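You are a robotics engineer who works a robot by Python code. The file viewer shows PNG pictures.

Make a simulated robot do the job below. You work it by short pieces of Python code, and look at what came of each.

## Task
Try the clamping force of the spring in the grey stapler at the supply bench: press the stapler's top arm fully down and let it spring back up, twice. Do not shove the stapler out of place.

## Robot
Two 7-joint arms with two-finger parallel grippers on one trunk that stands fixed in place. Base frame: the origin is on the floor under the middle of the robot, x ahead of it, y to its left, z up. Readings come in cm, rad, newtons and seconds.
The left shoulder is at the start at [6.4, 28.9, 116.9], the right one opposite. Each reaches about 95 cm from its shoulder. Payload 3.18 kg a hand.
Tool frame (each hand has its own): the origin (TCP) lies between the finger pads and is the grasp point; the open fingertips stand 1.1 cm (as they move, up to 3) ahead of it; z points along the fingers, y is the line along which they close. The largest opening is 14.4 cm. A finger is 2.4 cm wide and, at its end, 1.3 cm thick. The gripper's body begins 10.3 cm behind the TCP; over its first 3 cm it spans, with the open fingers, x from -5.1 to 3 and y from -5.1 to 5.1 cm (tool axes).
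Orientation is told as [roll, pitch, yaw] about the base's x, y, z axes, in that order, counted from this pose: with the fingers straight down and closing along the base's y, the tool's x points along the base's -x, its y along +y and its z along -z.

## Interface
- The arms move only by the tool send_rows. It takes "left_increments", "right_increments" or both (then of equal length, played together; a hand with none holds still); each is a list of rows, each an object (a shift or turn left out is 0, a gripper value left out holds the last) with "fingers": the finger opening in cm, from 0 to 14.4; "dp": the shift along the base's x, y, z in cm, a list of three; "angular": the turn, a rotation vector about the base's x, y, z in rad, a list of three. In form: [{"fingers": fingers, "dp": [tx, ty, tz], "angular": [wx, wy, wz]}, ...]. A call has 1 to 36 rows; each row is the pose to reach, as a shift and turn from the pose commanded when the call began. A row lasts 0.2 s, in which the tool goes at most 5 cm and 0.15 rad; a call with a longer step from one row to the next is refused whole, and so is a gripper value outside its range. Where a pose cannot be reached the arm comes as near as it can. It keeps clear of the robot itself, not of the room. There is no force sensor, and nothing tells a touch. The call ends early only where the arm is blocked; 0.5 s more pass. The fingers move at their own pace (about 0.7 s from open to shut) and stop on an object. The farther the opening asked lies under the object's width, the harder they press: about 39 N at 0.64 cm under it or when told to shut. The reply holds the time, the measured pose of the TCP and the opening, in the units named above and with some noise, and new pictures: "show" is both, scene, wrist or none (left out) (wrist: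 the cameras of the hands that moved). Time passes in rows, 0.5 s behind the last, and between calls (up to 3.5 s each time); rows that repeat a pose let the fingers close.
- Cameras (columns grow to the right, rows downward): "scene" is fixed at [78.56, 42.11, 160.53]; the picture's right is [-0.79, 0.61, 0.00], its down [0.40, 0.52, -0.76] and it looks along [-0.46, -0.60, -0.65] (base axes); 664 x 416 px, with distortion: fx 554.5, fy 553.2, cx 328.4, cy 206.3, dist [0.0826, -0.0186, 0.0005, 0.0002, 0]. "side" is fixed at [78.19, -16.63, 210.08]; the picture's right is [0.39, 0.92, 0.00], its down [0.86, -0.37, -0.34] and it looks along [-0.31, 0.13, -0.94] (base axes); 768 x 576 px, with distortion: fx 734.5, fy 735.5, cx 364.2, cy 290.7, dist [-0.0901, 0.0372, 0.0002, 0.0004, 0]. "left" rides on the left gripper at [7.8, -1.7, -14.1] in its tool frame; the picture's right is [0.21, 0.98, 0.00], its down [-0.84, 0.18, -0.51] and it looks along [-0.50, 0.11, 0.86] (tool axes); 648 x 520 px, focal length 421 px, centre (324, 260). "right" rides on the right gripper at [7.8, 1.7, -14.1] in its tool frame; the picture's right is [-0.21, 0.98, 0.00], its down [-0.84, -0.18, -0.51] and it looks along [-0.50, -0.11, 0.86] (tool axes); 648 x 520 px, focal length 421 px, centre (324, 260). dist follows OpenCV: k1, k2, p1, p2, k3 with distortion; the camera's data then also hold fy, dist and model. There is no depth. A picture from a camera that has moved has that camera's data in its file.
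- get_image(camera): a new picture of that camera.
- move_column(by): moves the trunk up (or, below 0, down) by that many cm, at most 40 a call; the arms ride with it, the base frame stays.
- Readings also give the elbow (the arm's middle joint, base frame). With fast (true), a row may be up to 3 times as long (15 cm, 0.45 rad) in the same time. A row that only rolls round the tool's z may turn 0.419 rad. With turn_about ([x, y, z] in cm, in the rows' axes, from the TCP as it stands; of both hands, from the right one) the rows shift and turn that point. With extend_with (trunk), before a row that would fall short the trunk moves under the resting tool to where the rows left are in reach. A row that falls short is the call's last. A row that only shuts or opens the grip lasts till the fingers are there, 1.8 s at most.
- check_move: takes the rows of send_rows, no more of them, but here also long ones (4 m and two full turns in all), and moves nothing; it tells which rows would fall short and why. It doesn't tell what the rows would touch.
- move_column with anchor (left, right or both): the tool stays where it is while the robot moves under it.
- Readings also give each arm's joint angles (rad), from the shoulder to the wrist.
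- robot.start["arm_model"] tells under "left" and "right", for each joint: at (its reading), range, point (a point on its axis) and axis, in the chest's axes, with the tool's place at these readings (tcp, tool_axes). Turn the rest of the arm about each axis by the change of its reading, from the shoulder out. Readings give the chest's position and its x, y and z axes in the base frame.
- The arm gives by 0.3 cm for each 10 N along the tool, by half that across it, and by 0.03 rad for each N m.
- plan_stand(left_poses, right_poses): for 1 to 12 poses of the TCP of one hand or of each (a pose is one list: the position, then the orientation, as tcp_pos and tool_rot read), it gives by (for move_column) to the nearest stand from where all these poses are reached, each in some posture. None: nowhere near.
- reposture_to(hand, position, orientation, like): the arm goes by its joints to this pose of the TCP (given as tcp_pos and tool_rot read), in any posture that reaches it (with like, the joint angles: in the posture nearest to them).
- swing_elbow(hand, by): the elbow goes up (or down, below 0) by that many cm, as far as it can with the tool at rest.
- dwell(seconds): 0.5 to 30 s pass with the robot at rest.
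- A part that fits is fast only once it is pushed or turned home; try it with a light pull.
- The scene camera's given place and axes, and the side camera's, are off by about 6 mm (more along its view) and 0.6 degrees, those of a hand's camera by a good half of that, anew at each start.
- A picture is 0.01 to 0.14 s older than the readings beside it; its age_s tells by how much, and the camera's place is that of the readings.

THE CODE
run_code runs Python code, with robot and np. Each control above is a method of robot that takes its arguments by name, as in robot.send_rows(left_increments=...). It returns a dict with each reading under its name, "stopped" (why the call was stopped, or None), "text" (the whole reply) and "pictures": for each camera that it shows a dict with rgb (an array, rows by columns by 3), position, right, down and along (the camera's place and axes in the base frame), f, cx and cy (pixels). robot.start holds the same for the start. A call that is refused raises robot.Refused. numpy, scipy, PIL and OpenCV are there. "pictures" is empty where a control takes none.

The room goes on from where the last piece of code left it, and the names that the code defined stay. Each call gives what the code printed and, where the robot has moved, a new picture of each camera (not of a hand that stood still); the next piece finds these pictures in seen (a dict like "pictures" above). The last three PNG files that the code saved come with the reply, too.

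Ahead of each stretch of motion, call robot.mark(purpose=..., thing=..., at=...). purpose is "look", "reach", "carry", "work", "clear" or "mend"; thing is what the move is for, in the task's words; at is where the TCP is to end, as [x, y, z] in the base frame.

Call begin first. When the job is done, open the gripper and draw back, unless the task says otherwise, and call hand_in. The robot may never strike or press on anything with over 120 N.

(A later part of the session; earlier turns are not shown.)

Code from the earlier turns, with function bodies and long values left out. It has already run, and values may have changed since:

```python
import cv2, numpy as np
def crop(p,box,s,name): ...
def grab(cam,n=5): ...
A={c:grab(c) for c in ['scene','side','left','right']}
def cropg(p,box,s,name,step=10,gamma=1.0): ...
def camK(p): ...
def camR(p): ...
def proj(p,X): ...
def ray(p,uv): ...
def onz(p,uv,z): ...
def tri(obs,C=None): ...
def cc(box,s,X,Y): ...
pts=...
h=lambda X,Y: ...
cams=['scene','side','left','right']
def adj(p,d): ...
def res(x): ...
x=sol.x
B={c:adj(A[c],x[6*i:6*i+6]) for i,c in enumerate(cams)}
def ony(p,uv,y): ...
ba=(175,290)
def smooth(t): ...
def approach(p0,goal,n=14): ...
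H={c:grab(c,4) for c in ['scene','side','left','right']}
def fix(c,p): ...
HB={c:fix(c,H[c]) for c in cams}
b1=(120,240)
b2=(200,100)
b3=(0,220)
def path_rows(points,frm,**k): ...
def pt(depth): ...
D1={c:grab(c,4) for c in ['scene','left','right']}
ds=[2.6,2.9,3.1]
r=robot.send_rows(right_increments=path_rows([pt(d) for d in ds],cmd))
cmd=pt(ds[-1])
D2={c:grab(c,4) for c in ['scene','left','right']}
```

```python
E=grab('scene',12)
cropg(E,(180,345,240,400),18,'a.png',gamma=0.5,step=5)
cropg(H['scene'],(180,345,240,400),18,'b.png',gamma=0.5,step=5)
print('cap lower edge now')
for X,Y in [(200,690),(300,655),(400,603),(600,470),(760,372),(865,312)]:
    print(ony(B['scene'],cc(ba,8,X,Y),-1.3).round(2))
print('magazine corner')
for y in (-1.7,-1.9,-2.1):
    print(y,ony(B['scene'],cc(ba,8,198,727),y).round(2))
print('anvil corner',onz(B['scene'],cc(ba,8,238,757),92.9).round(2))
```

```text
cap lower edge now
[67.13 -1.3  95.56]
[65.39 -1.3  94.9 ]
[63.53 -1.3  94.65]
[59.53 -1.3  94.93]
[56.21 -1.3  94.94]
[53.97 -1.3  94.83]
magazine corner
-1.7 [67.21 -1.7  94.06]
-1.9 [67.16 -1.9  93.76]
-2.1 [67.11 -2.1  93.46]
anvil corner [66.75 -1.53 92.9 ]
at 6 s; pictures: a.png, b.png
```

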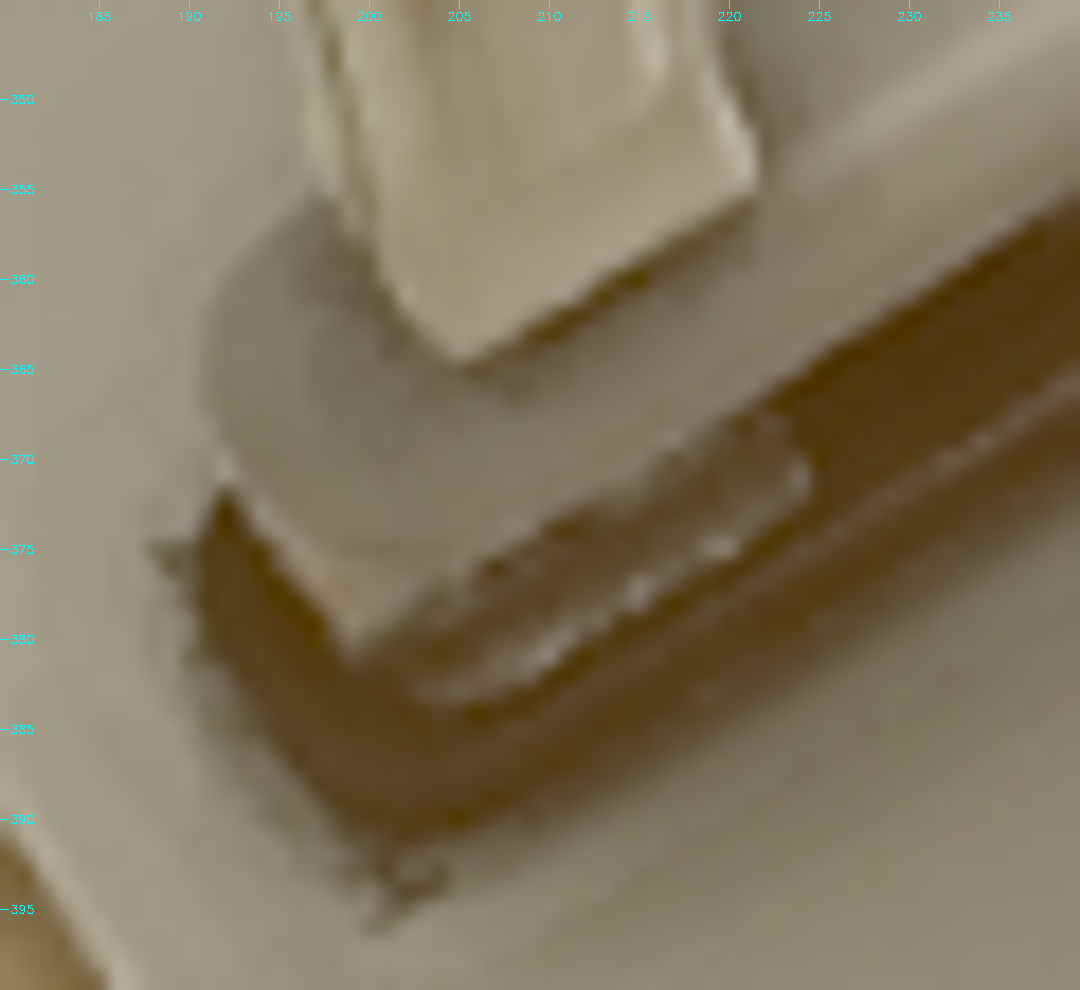

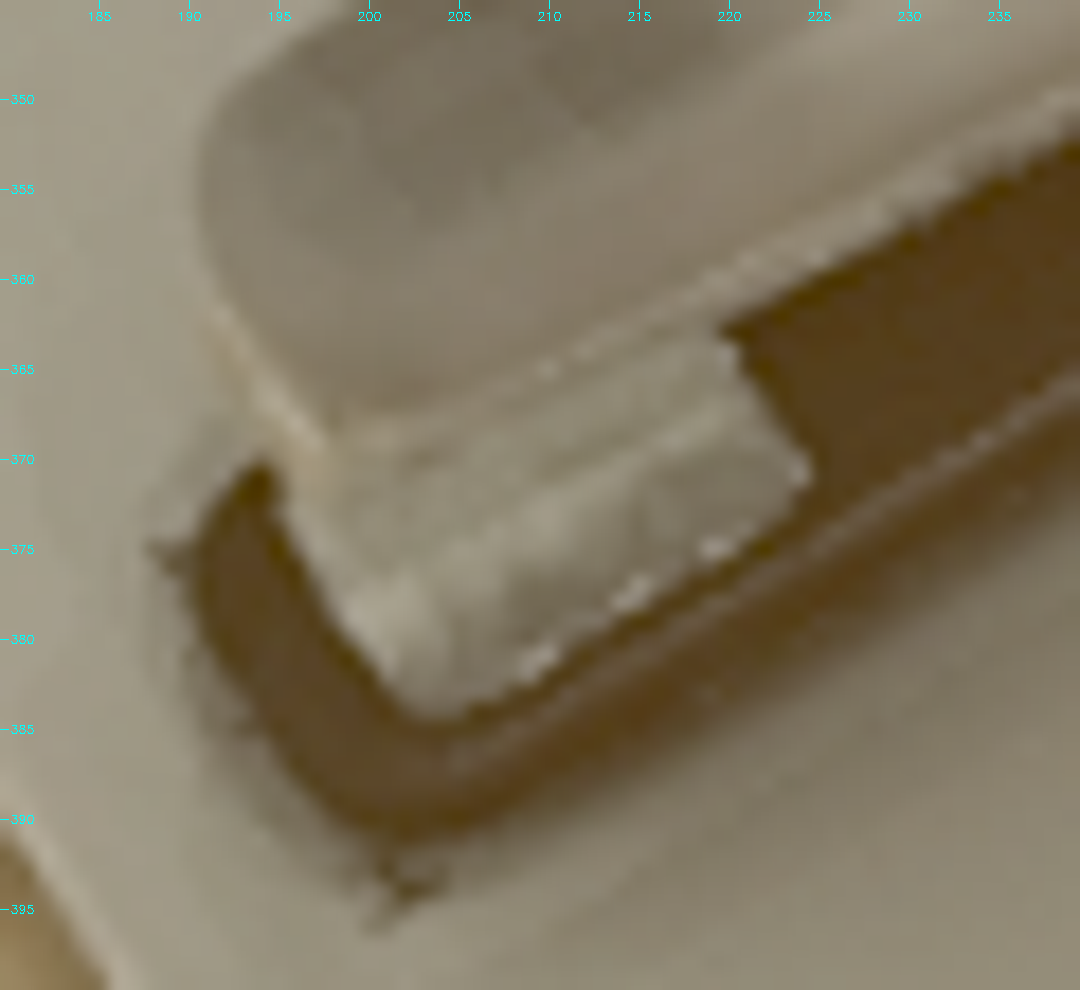

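```python
for z in (93.0,93.3,93.6,93.9):
    print(z,onz(B['scene'],(199,381.3),z).round(2),onz(B['scene'],(191.8,371),z).round(2))
print('open state')
for z in (95.0,95.3,95.6,95.9):
    print(z,onz(B['scene'],(197,372),z).round(2),onz(B['scene'],(190.8,361),z).round(2))
print('anvil', [onz(B['scene'],uv,92.95).round(2) for uv in [(202,385),(225,372),(219.5,362.5),(194.5,371)]])
print('anvil tri',tri(dict(scene=(224.8,371.6),left=cc(b3,5,630,322)),HB),tri(dict(scene=(202.5,384.7),left=cc(b3,5,637,437)),HB))
d=np.abs(D2['scene']['rgb'].astype(int)-D1['scene']['rgb'].astype(int)).sum(2)
# sub-pixel shift of the cap between 9 N and 22 N
g1=cv2.cvtColor(D1['scene']['rgb'],cv2.COLOR_RGB2GRAY).astype(np.float32);g2=cv2.cvtColor(E['rgb'],cv2.COLOR_RGB2GRAY).astype(np.float32)
for c in (228,232,236,240):
    print(c,g1[352:368,c].astype(int),g2[352:368,c].astype(int),sep='\n')
```

```text
93.0 [67.12 -2.3  93.  ] [67.16 -4.36 93.  ]
93.3 [67.17 -2.1  93.3 ] [67.21 -4.15 93.3 ]
93.6 [67.22 -1.9  93.6 ] [67.26 -3.94 93.6 ]
93.9 [67.28 -1.7  93.9 ] [67.31 -3.73 93.9 ]
open state
95.0 [67.03 -2.4  95.  ] [66.9  -4.47 95.  ]
95.3 [67.08 -2.19 95.3 ] [66.96 -4.25 95.3 ]
95.6 [67.14 -1.99 95.6 ] [67.01 -4.04 95.6 ]
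95.9 [67.19 -1.78 95.9 ] [67.07 -3.82 95.9 ]
anvil [array([67.05, -1.57, 92.95]), array([63.63, -1.39, 92.95]), array([63.49, -3.21, 92.95]), array([66.86, -4.16, 92.95])]
anvil tri (array([63.4813038 , -1.88323153, 92.31779427]), {'scene': array([-0., -0.]), 'left': array([ 0.1, -0. ])}) (array([66.91067099, -1.75541205, 92.58255271]), {'scene': array([0.2, 0.3]), 'left': array([-0.4,  0.1])})
228
[87 77 70 65 66 65 65 63 58 60 41 15 14 15 15 15]
[90 80 70 65 65 64 65 63 61 62 48 18 13 15 15 15]
232
[75 76 75 71 66 63 62 62 26 14 15 16 15 16 16 17]
[76 76 75 71 66 62 61 60 27 13 15 15 15 15 16 17]
236
[74 68 64 62 62 42 17 14 16 15 15 15 16 17 17 24]
[74 69 64 61 60 41 16 15 15 15 15 15 17 17 17 25]
240
[60 57 58 24 19 16 15 15 16 17 17 18 18 31 29 19]
[59 57 57 24 19 16 16 15 16 16 17 17 18 31 29 19]
at 6 s; pictures: none, as the robot has not moved
```

```python
ds=[3.5,3.9,4.2]
robot.mark(purpose="work",thing="the grey stapler's top arm, first press",at=pt(ds[-1]).tolist())
r=robot.send_rows(right_increments=path_rows([pt(d) for d in ds],cmd))
cmd=pt(ds[-1]); print(cmd); print(r['text'])
D3={c:grab(c,4) for c in ['scene','left','right']}
cropg(D3['scene'],(175,290,330,405),8,'a.png',gamma=0.6)
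cropg(D3['scene'],(180,345,240,400),18,'b.png',gamma=0.5,step=5)
```

```text
[64.774 -2.85  96.5  ]
t: 7.2
left_tcp_pos: [37.56, 18.13, 121.37]
left_tool_rot: [-0.003, -0.003, 0.002]
left_gripper_width: 14.4
left_joint angles: [2.29, 0.674, -1.438, 1.948, -1.74, 2.339, -2.595]
left_elbow: [30.35, 48.91, 135.47]
right_tcp_pos: [64.76, -3.01, 98.86]
right_tool_rot: [0.006, 0.0, -0.003]
right_gripper_width: 0.0
right_joint angles: [1.857, 0.056, -1.763, 0.995, -1.88, 1.866, -2.819]
right_elbow: [42.02, -27.81, 124.06]
right joints allow a turn about the tool's z of: [6.109, -0.175]
trunk travel left (down, up): [-25.0, 11.9]
chest position: [4.23, -0.04, 116.73]
chest axes: [[0.9978, 0.0, -0.0666], [0.0, 1.0, 0.0001], [0.0666, -0.0001, 0.9978]]
at 7 s; pictures: scene, side, a.png, b.png
```

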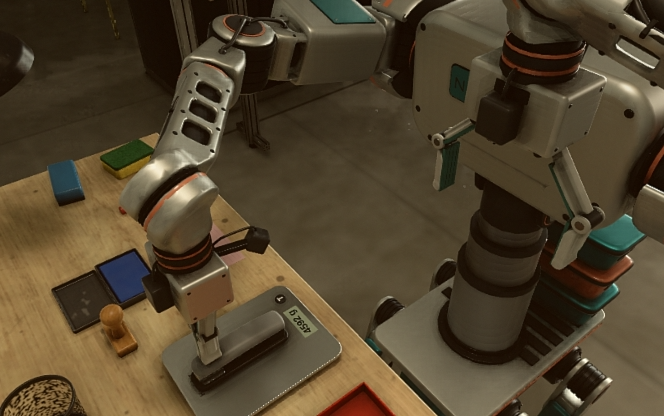

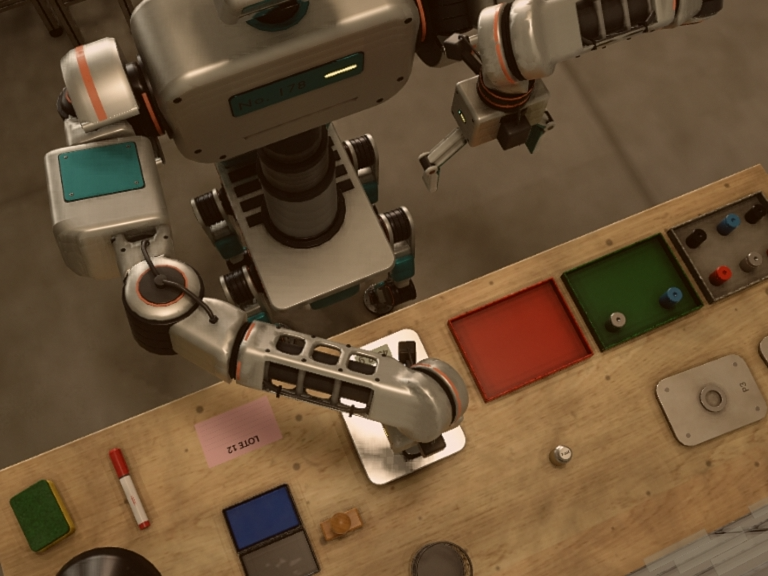

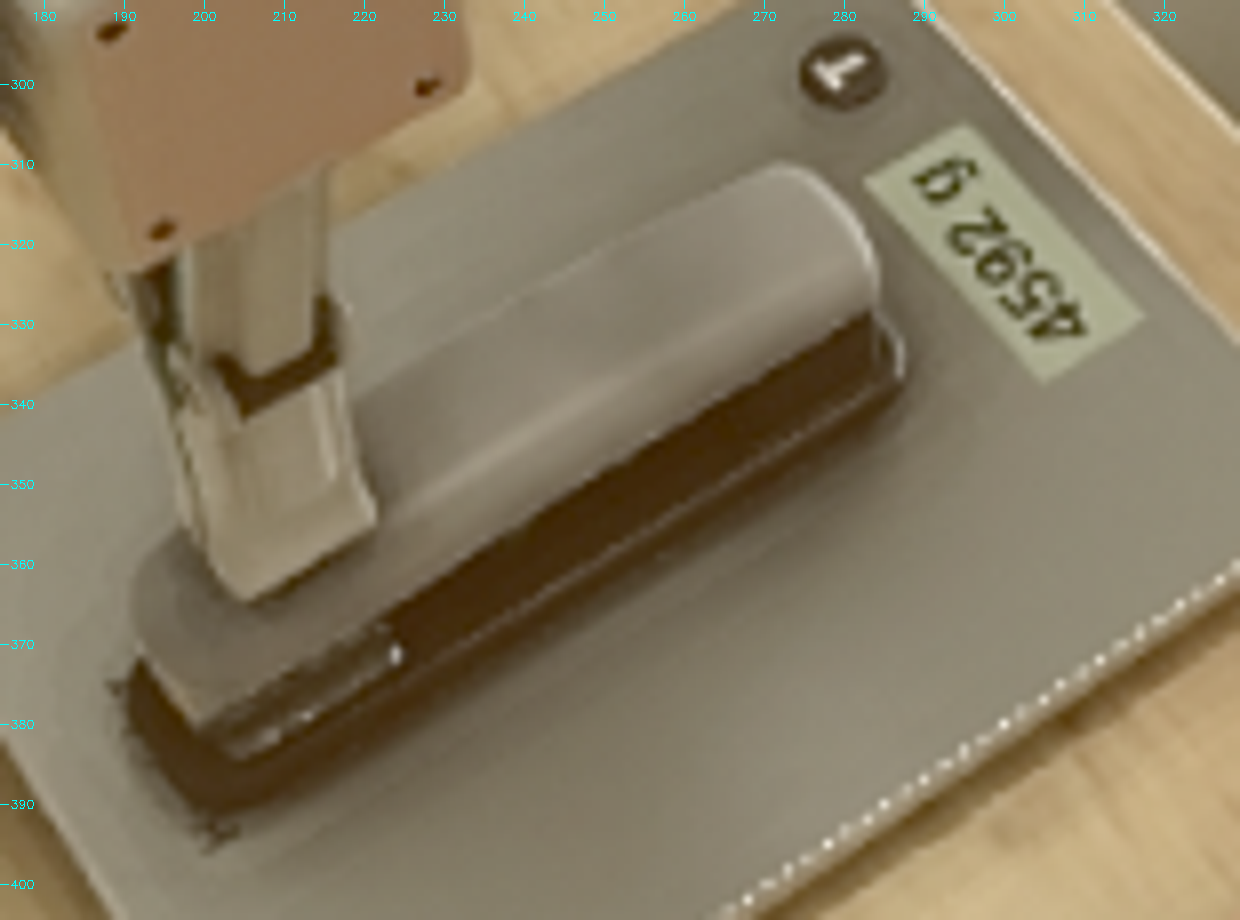

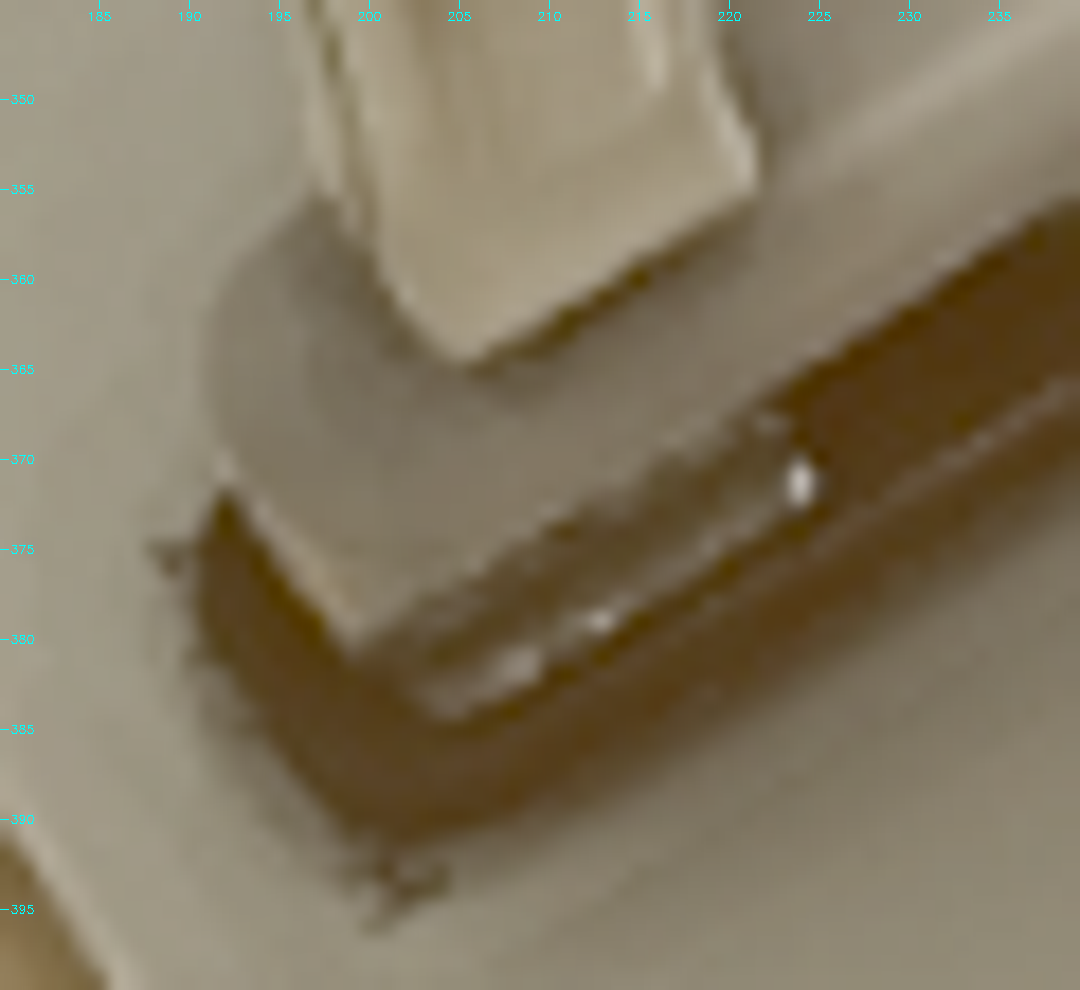

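```python
ds=[3.3,2.3,1.4,0.5,-0.4,-1.0]
robot.mark(purpose="work",thing="the grey stapler's top arm, let it spring back up",at=pt(ds[-1]).tolist())
r=robot.send_rows(right_increments=path_rows([pt(d) for d in ds],cmd))
cmd=pt(ds[-1]); print(cmd); print(r['text'])
U1={c:grab(c,4) for c in ['scene','left','right']}
cropg(U1['scene'],(175,290,330,405),8,'a.png',gamma=0.6)
cropg(H['scene'],(175,290,330,405),8,'b.png',gamma=0.6)
```

```text
[ 64.4   -2.85 101.7 ]
t: 8.8
left_tcp_pos: [37.61, 18.1, 121.47]
left_tool_rot: [-0.003, -0.001, 0.002]
left_gripper_width: 14.4
left_joint angles: [2.295, 0.672, -1.436, 1.946, -1.74, 2.342, -2.599]
left_elbow: [30.4, 48.99, 135.62]
right_tcp_pos: [64.57, -3.13, 101.57]
right_tool_rot: [0.0, 0.0, 0.0]
right_gripper_width: 0.0
right_joint angles: [1.913, 0.061, -1.768, 1.011, -1.861, 1.906, -2.833]
right_elbow: [41.88, -27.96, 125.93]
right joints allow a turn about the tool's z of: [6.109, -0.175]
trunk travel left (down, up): [-25.0, 11.9]
chest position: [4.51, 0.09, 116.76]
chest axes: [[0.9975, 0.0, -0.0705], [0.0, 1.0, 0.0], [0.0705, 0.0, 0.9975]]
at 9 s; pictures: scene, right, side, a.png, b.png
```

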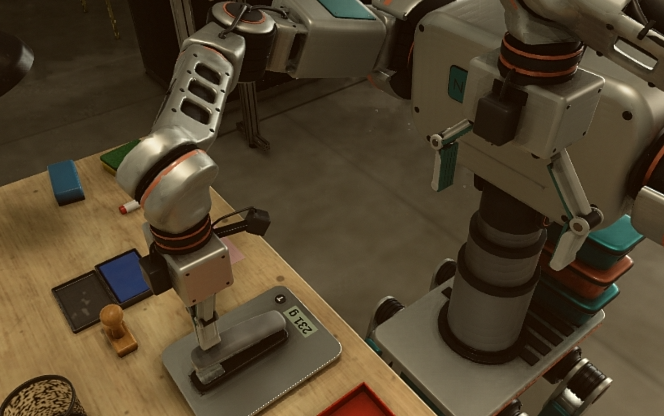

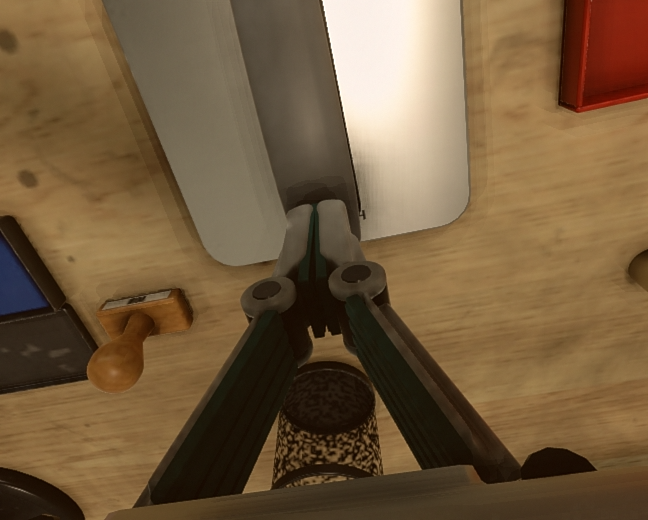

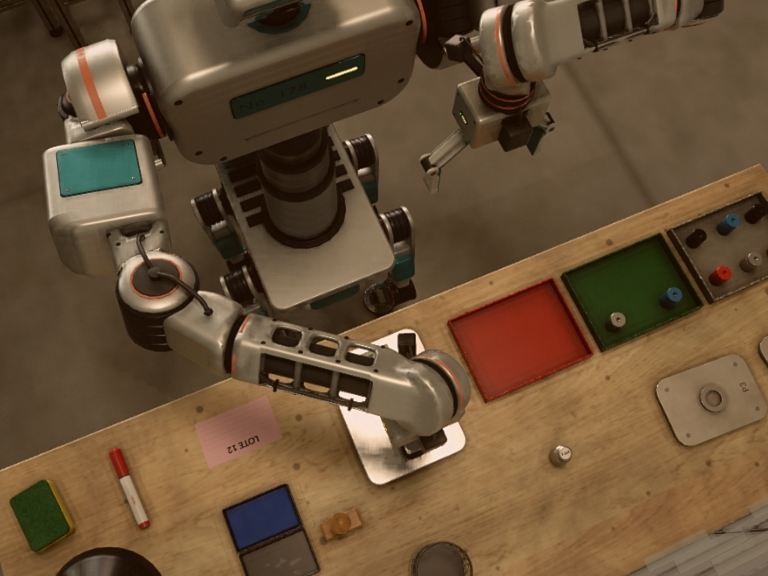

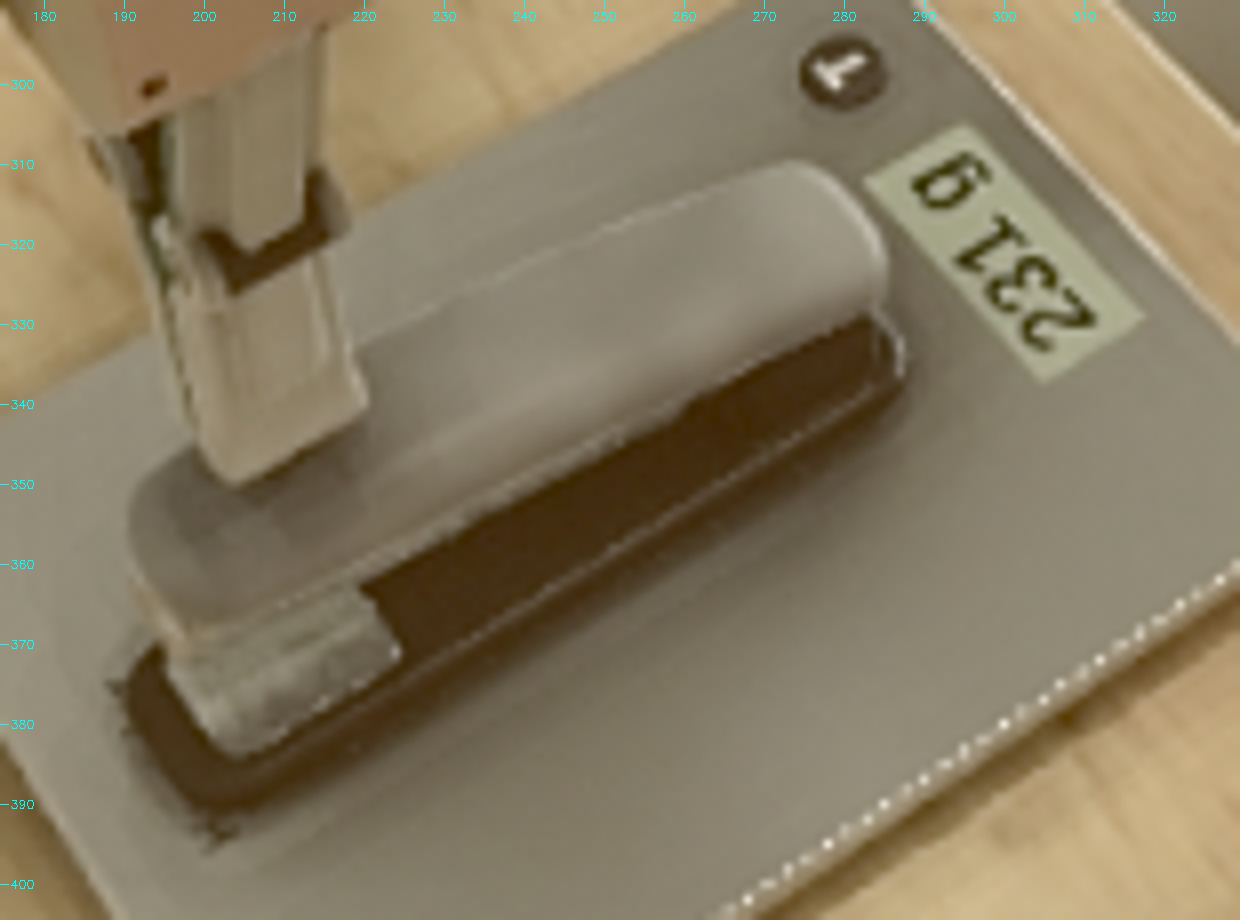

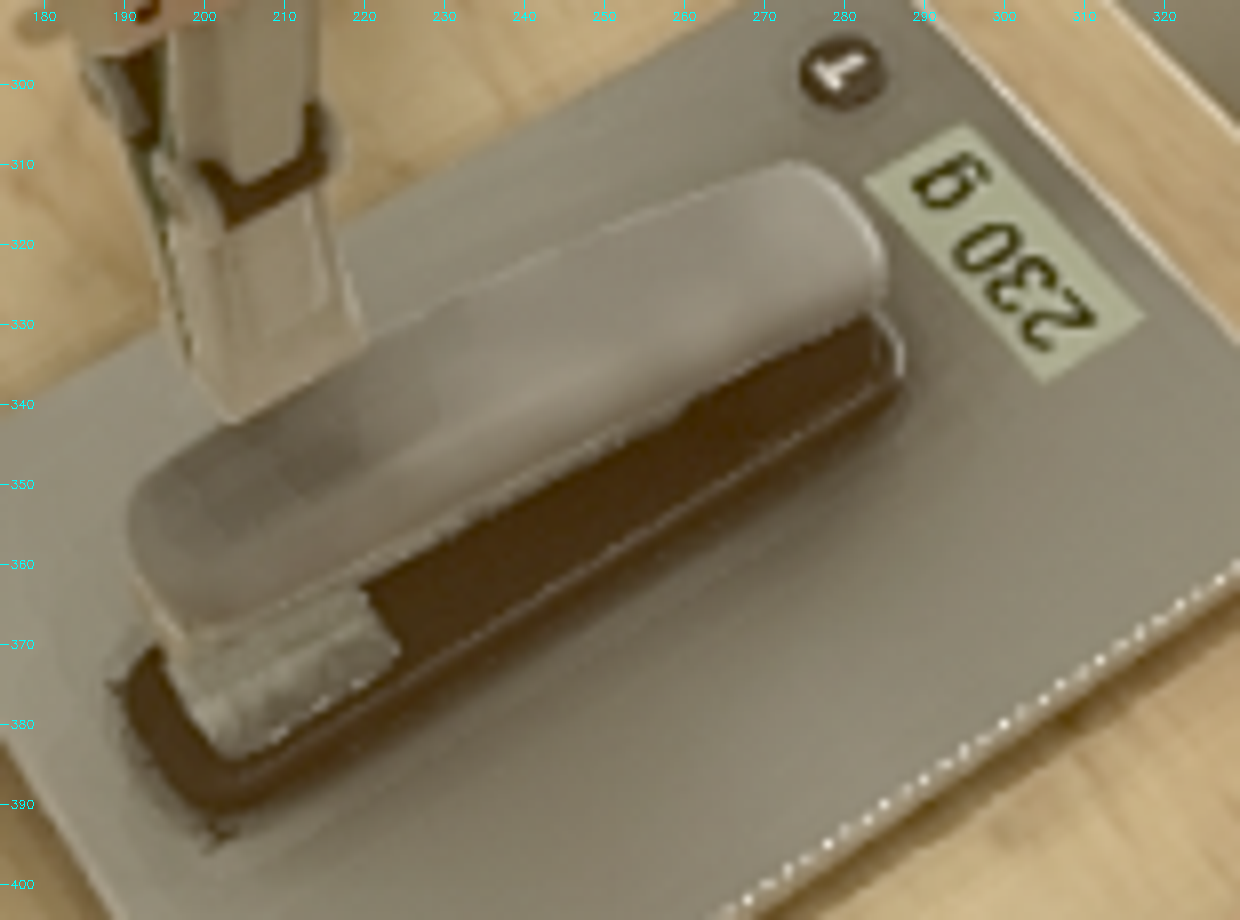

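```python
ds=[-0.4,0.3,1.0,1.7,2.3,2.7,2.9]
robot.mark(purpose="work",thing="the grey stapler's top arm, second press",at=pt(ds[-1]).tolist())
r=robot.send_rows(right_increments=path_rows([pt(d) for d in ds],cmd))
cmd=pt(ds[-1]); print(cmd); print(r['text'])
D4={c:grab(c,4) for c in ['scene']}
cropg(D4['scene'],(175,290,330,405),8,'a.png',gamma=0.6)
```

```text
[64.774 -2.85  97.8  ]
t: 10.5
left_tcp_pos: [37.79, 18.05, 121.37]
left_tool_rot: [-0.003, -0.001, 0.002]
left_gripper_width: 14.4
left_joint angles: [2.292, 0.674, -1.436, 1.948, -1.74, 2.34, -2.597]
left_elbow: [30.44, 48.98, 135.4]
right_tcp_pos: [64.87, -3.04, 98.9]
right_tool_rot: [0.004, -0.004, -0.002]
right_gripper_width: 0.0
right_joint angles: [1.866, 0.061, -1.773, 1.009, -1.869, 1.857, -2.808]
right_elbow: [42.19, -27.98, 124.1]
right joints allow a turn about the tool's z of: [6.109, -0.175]
trunk travel left (down, up): [-25.0, 11.9]
chest position: [4.35, -0.01, 116.77]
chest axes: [[0.9976, 0.0, -0.0686], [0.0, 1.0, -0.0001], [0.0686, 0.0001, 0.9976]]
at 11 s; pictures: scene, right, side, a.png
```

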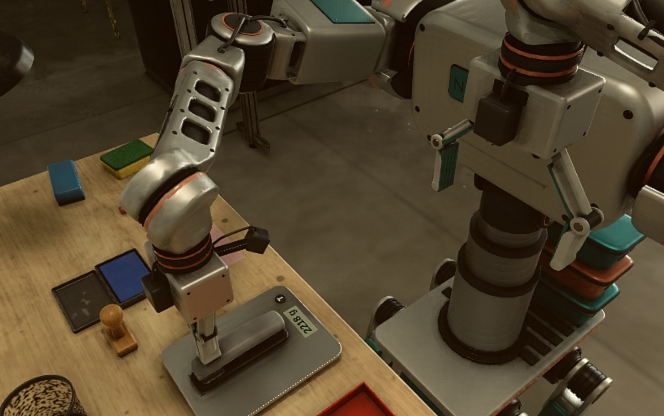

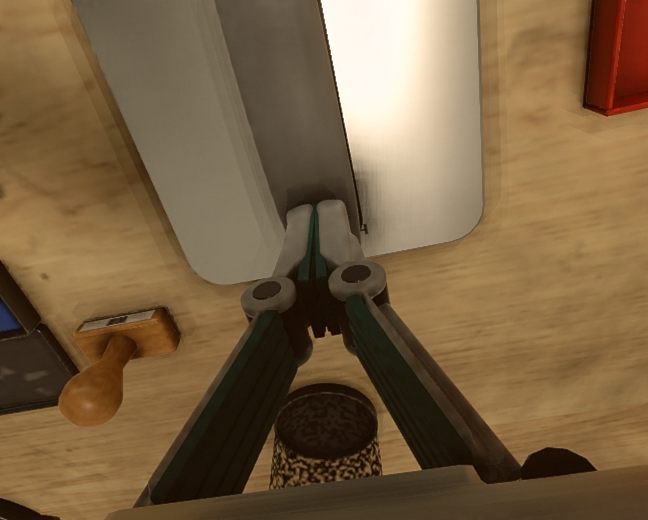

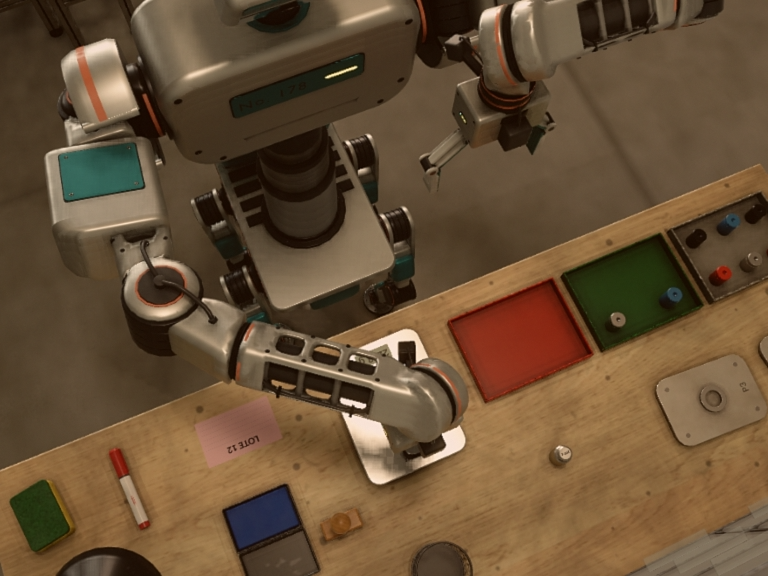

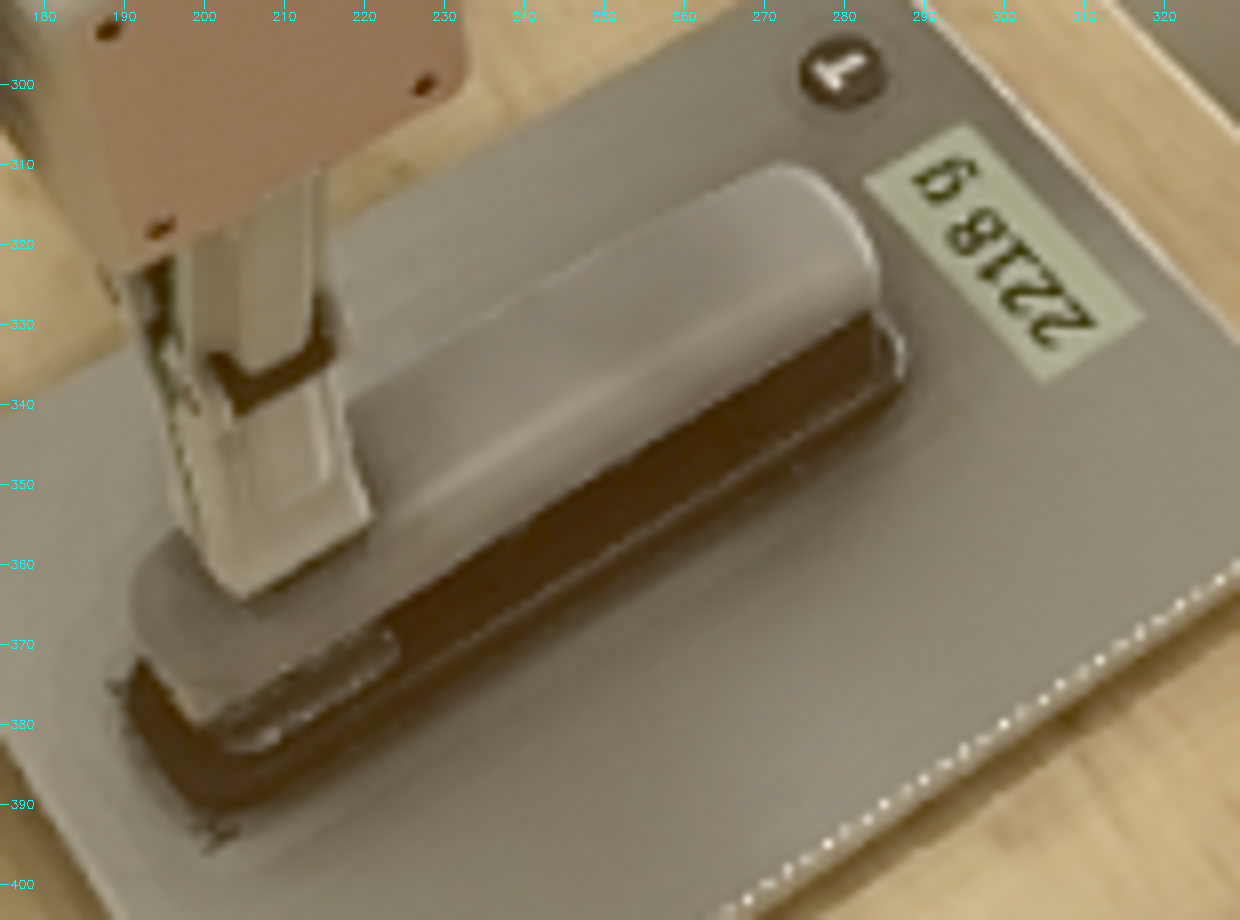

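```python
up=[pt(d) for d in [2.2,1.3,0.3,-1.0]]
away=[(64.2,-2.9,104.0),(63.3,-3.2,107.0),(61.6,-3.8,110.2),(59.2,-4.7,113.0),(56.6,-5.7,115.2),(54.4,-6.5,116.7),(53.0,-7.0,117.5)]
fing=[0,3,6,9,12,14.4,14.4]
rows=path_rows(up,cmd)+[dict(dp=(np.array(p)-cmd).round(3).tolist(),fingers=f) for p,f in zip(away,fing)]
print(robot.check_move(right_increments=rows)['text'])
robot.mark(purpose="clear",thing="the grey stapler",at=list(away[-1]))
r=robot.send_rows(right_increments=rows); print(r['text'])
F={c:grab(c,4) for c in ['scene','side','right']}
cropg(F['scene'],(175,290,330,405),8,'a.png',gamma=0.6)
cropg(A['scene'],(175,290,330,405),8,'b.png',gamma=0.6)
ga=cv2.cvtColor(A['scene']['rgb'],cv2.COLOR_RGB2GRAY).astype(np.float32)[305:400,180:292];gb=cv2.cvtColor(F['scene']['rgb'],cv2.COLOR_RGB2GRAY).astype(np.float32)[305:400,180:292]
print('shift px',cv2.phaseCorrelate(ga,gb))
```

```text
every row is in reach
t: 13.3
left_tcp_pos: [37.84, 18.13, 121.54]
left_tool_rot: [-0.003, 0.001, 0.002]
left_gripper_width: 14.4
left_joint angles: [2.304, 0.672, -1.435, 1.941, -1.738, 2.347, -2.602]
left_elbow: [30.42, 48.98, 135.23]
right_tcp_pos: [53.12, -6.9, 117.55]
right_tool_rot: [0.001, 0.0, 0.002]
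right_gripper_width: 14.38
right_joint angles: [2.229, 0.274, -1.674, 1.393, -1.768, 2.14, -2.749]
right_elbow: [36.56, -35.5, 135.6]
right joints allow a turn about the tool's z of: [6.109, -0.175]
trunk travel left (down, up): [-25.0, 11.9]
chest position: [4.7, -0.05, 116.48]
chest axes: [[0.9972, 0.0, -0.0753], [0.0, 1.0, 0.0], [0.0753, 0.0, 0.9972]]
shift px ((0.12678382071838, 0.03978251384063469), 0.9542929667565557)
at 13 s; pictures: scene, right, side, a.png, b.png
```

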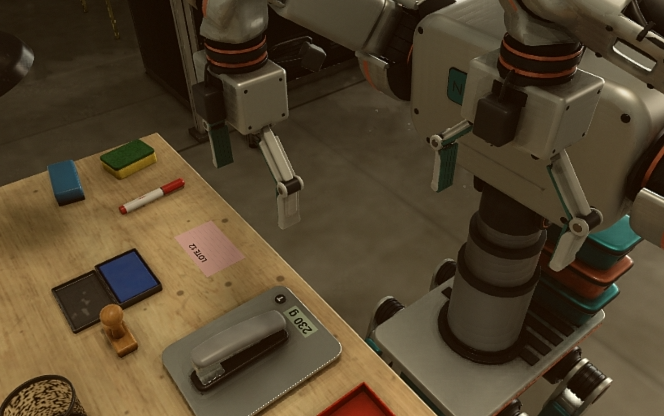

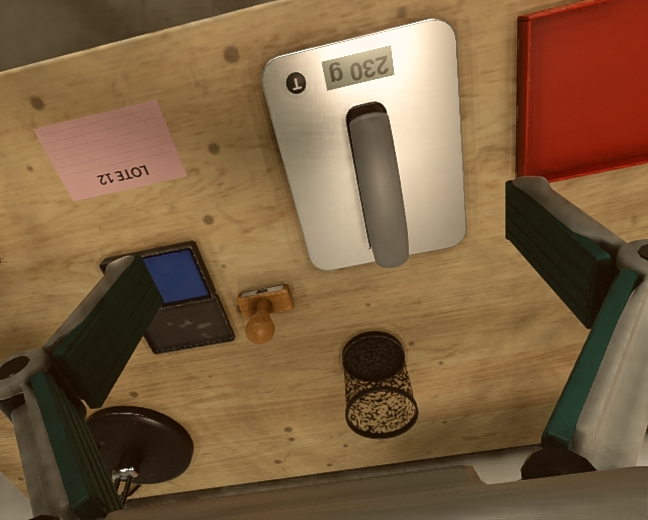

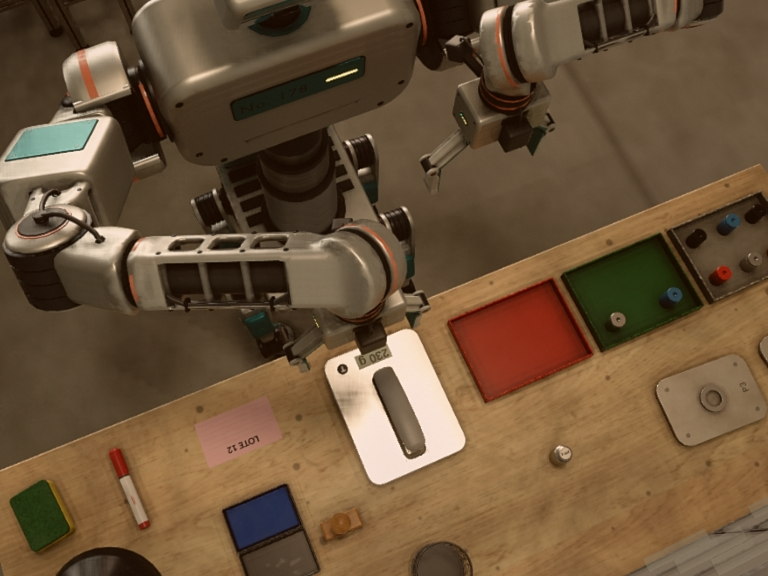

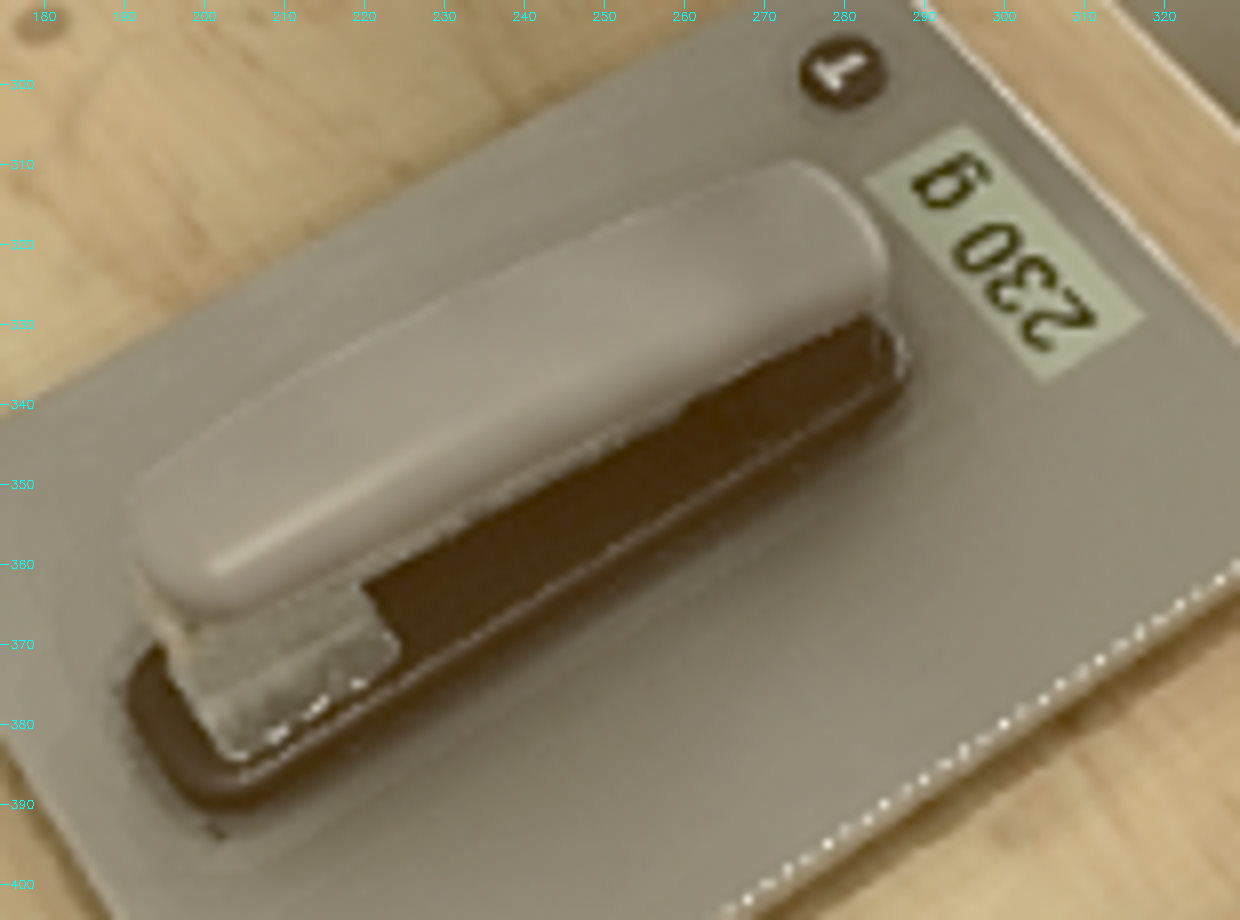

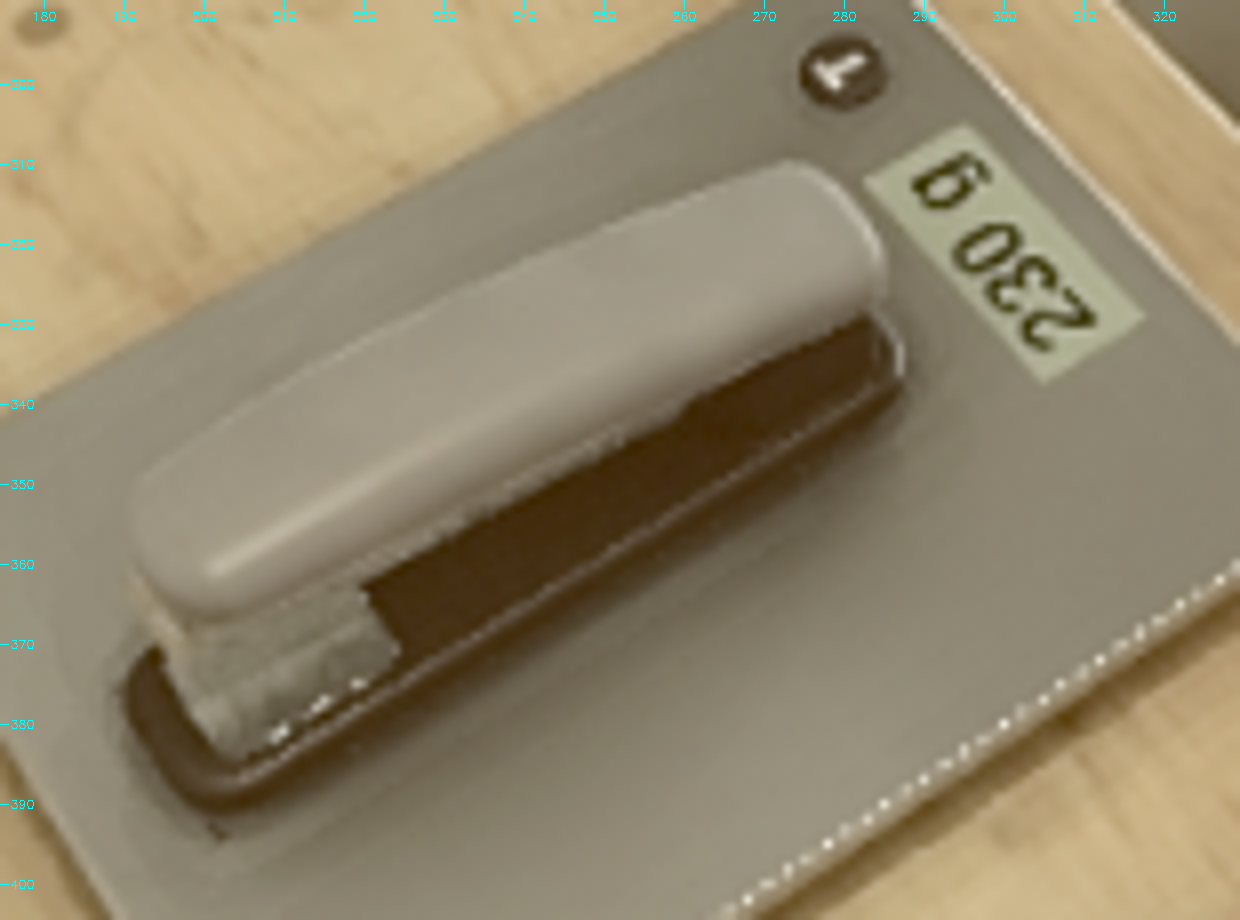

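Request:
hand_in()

```text
Handed in.
```

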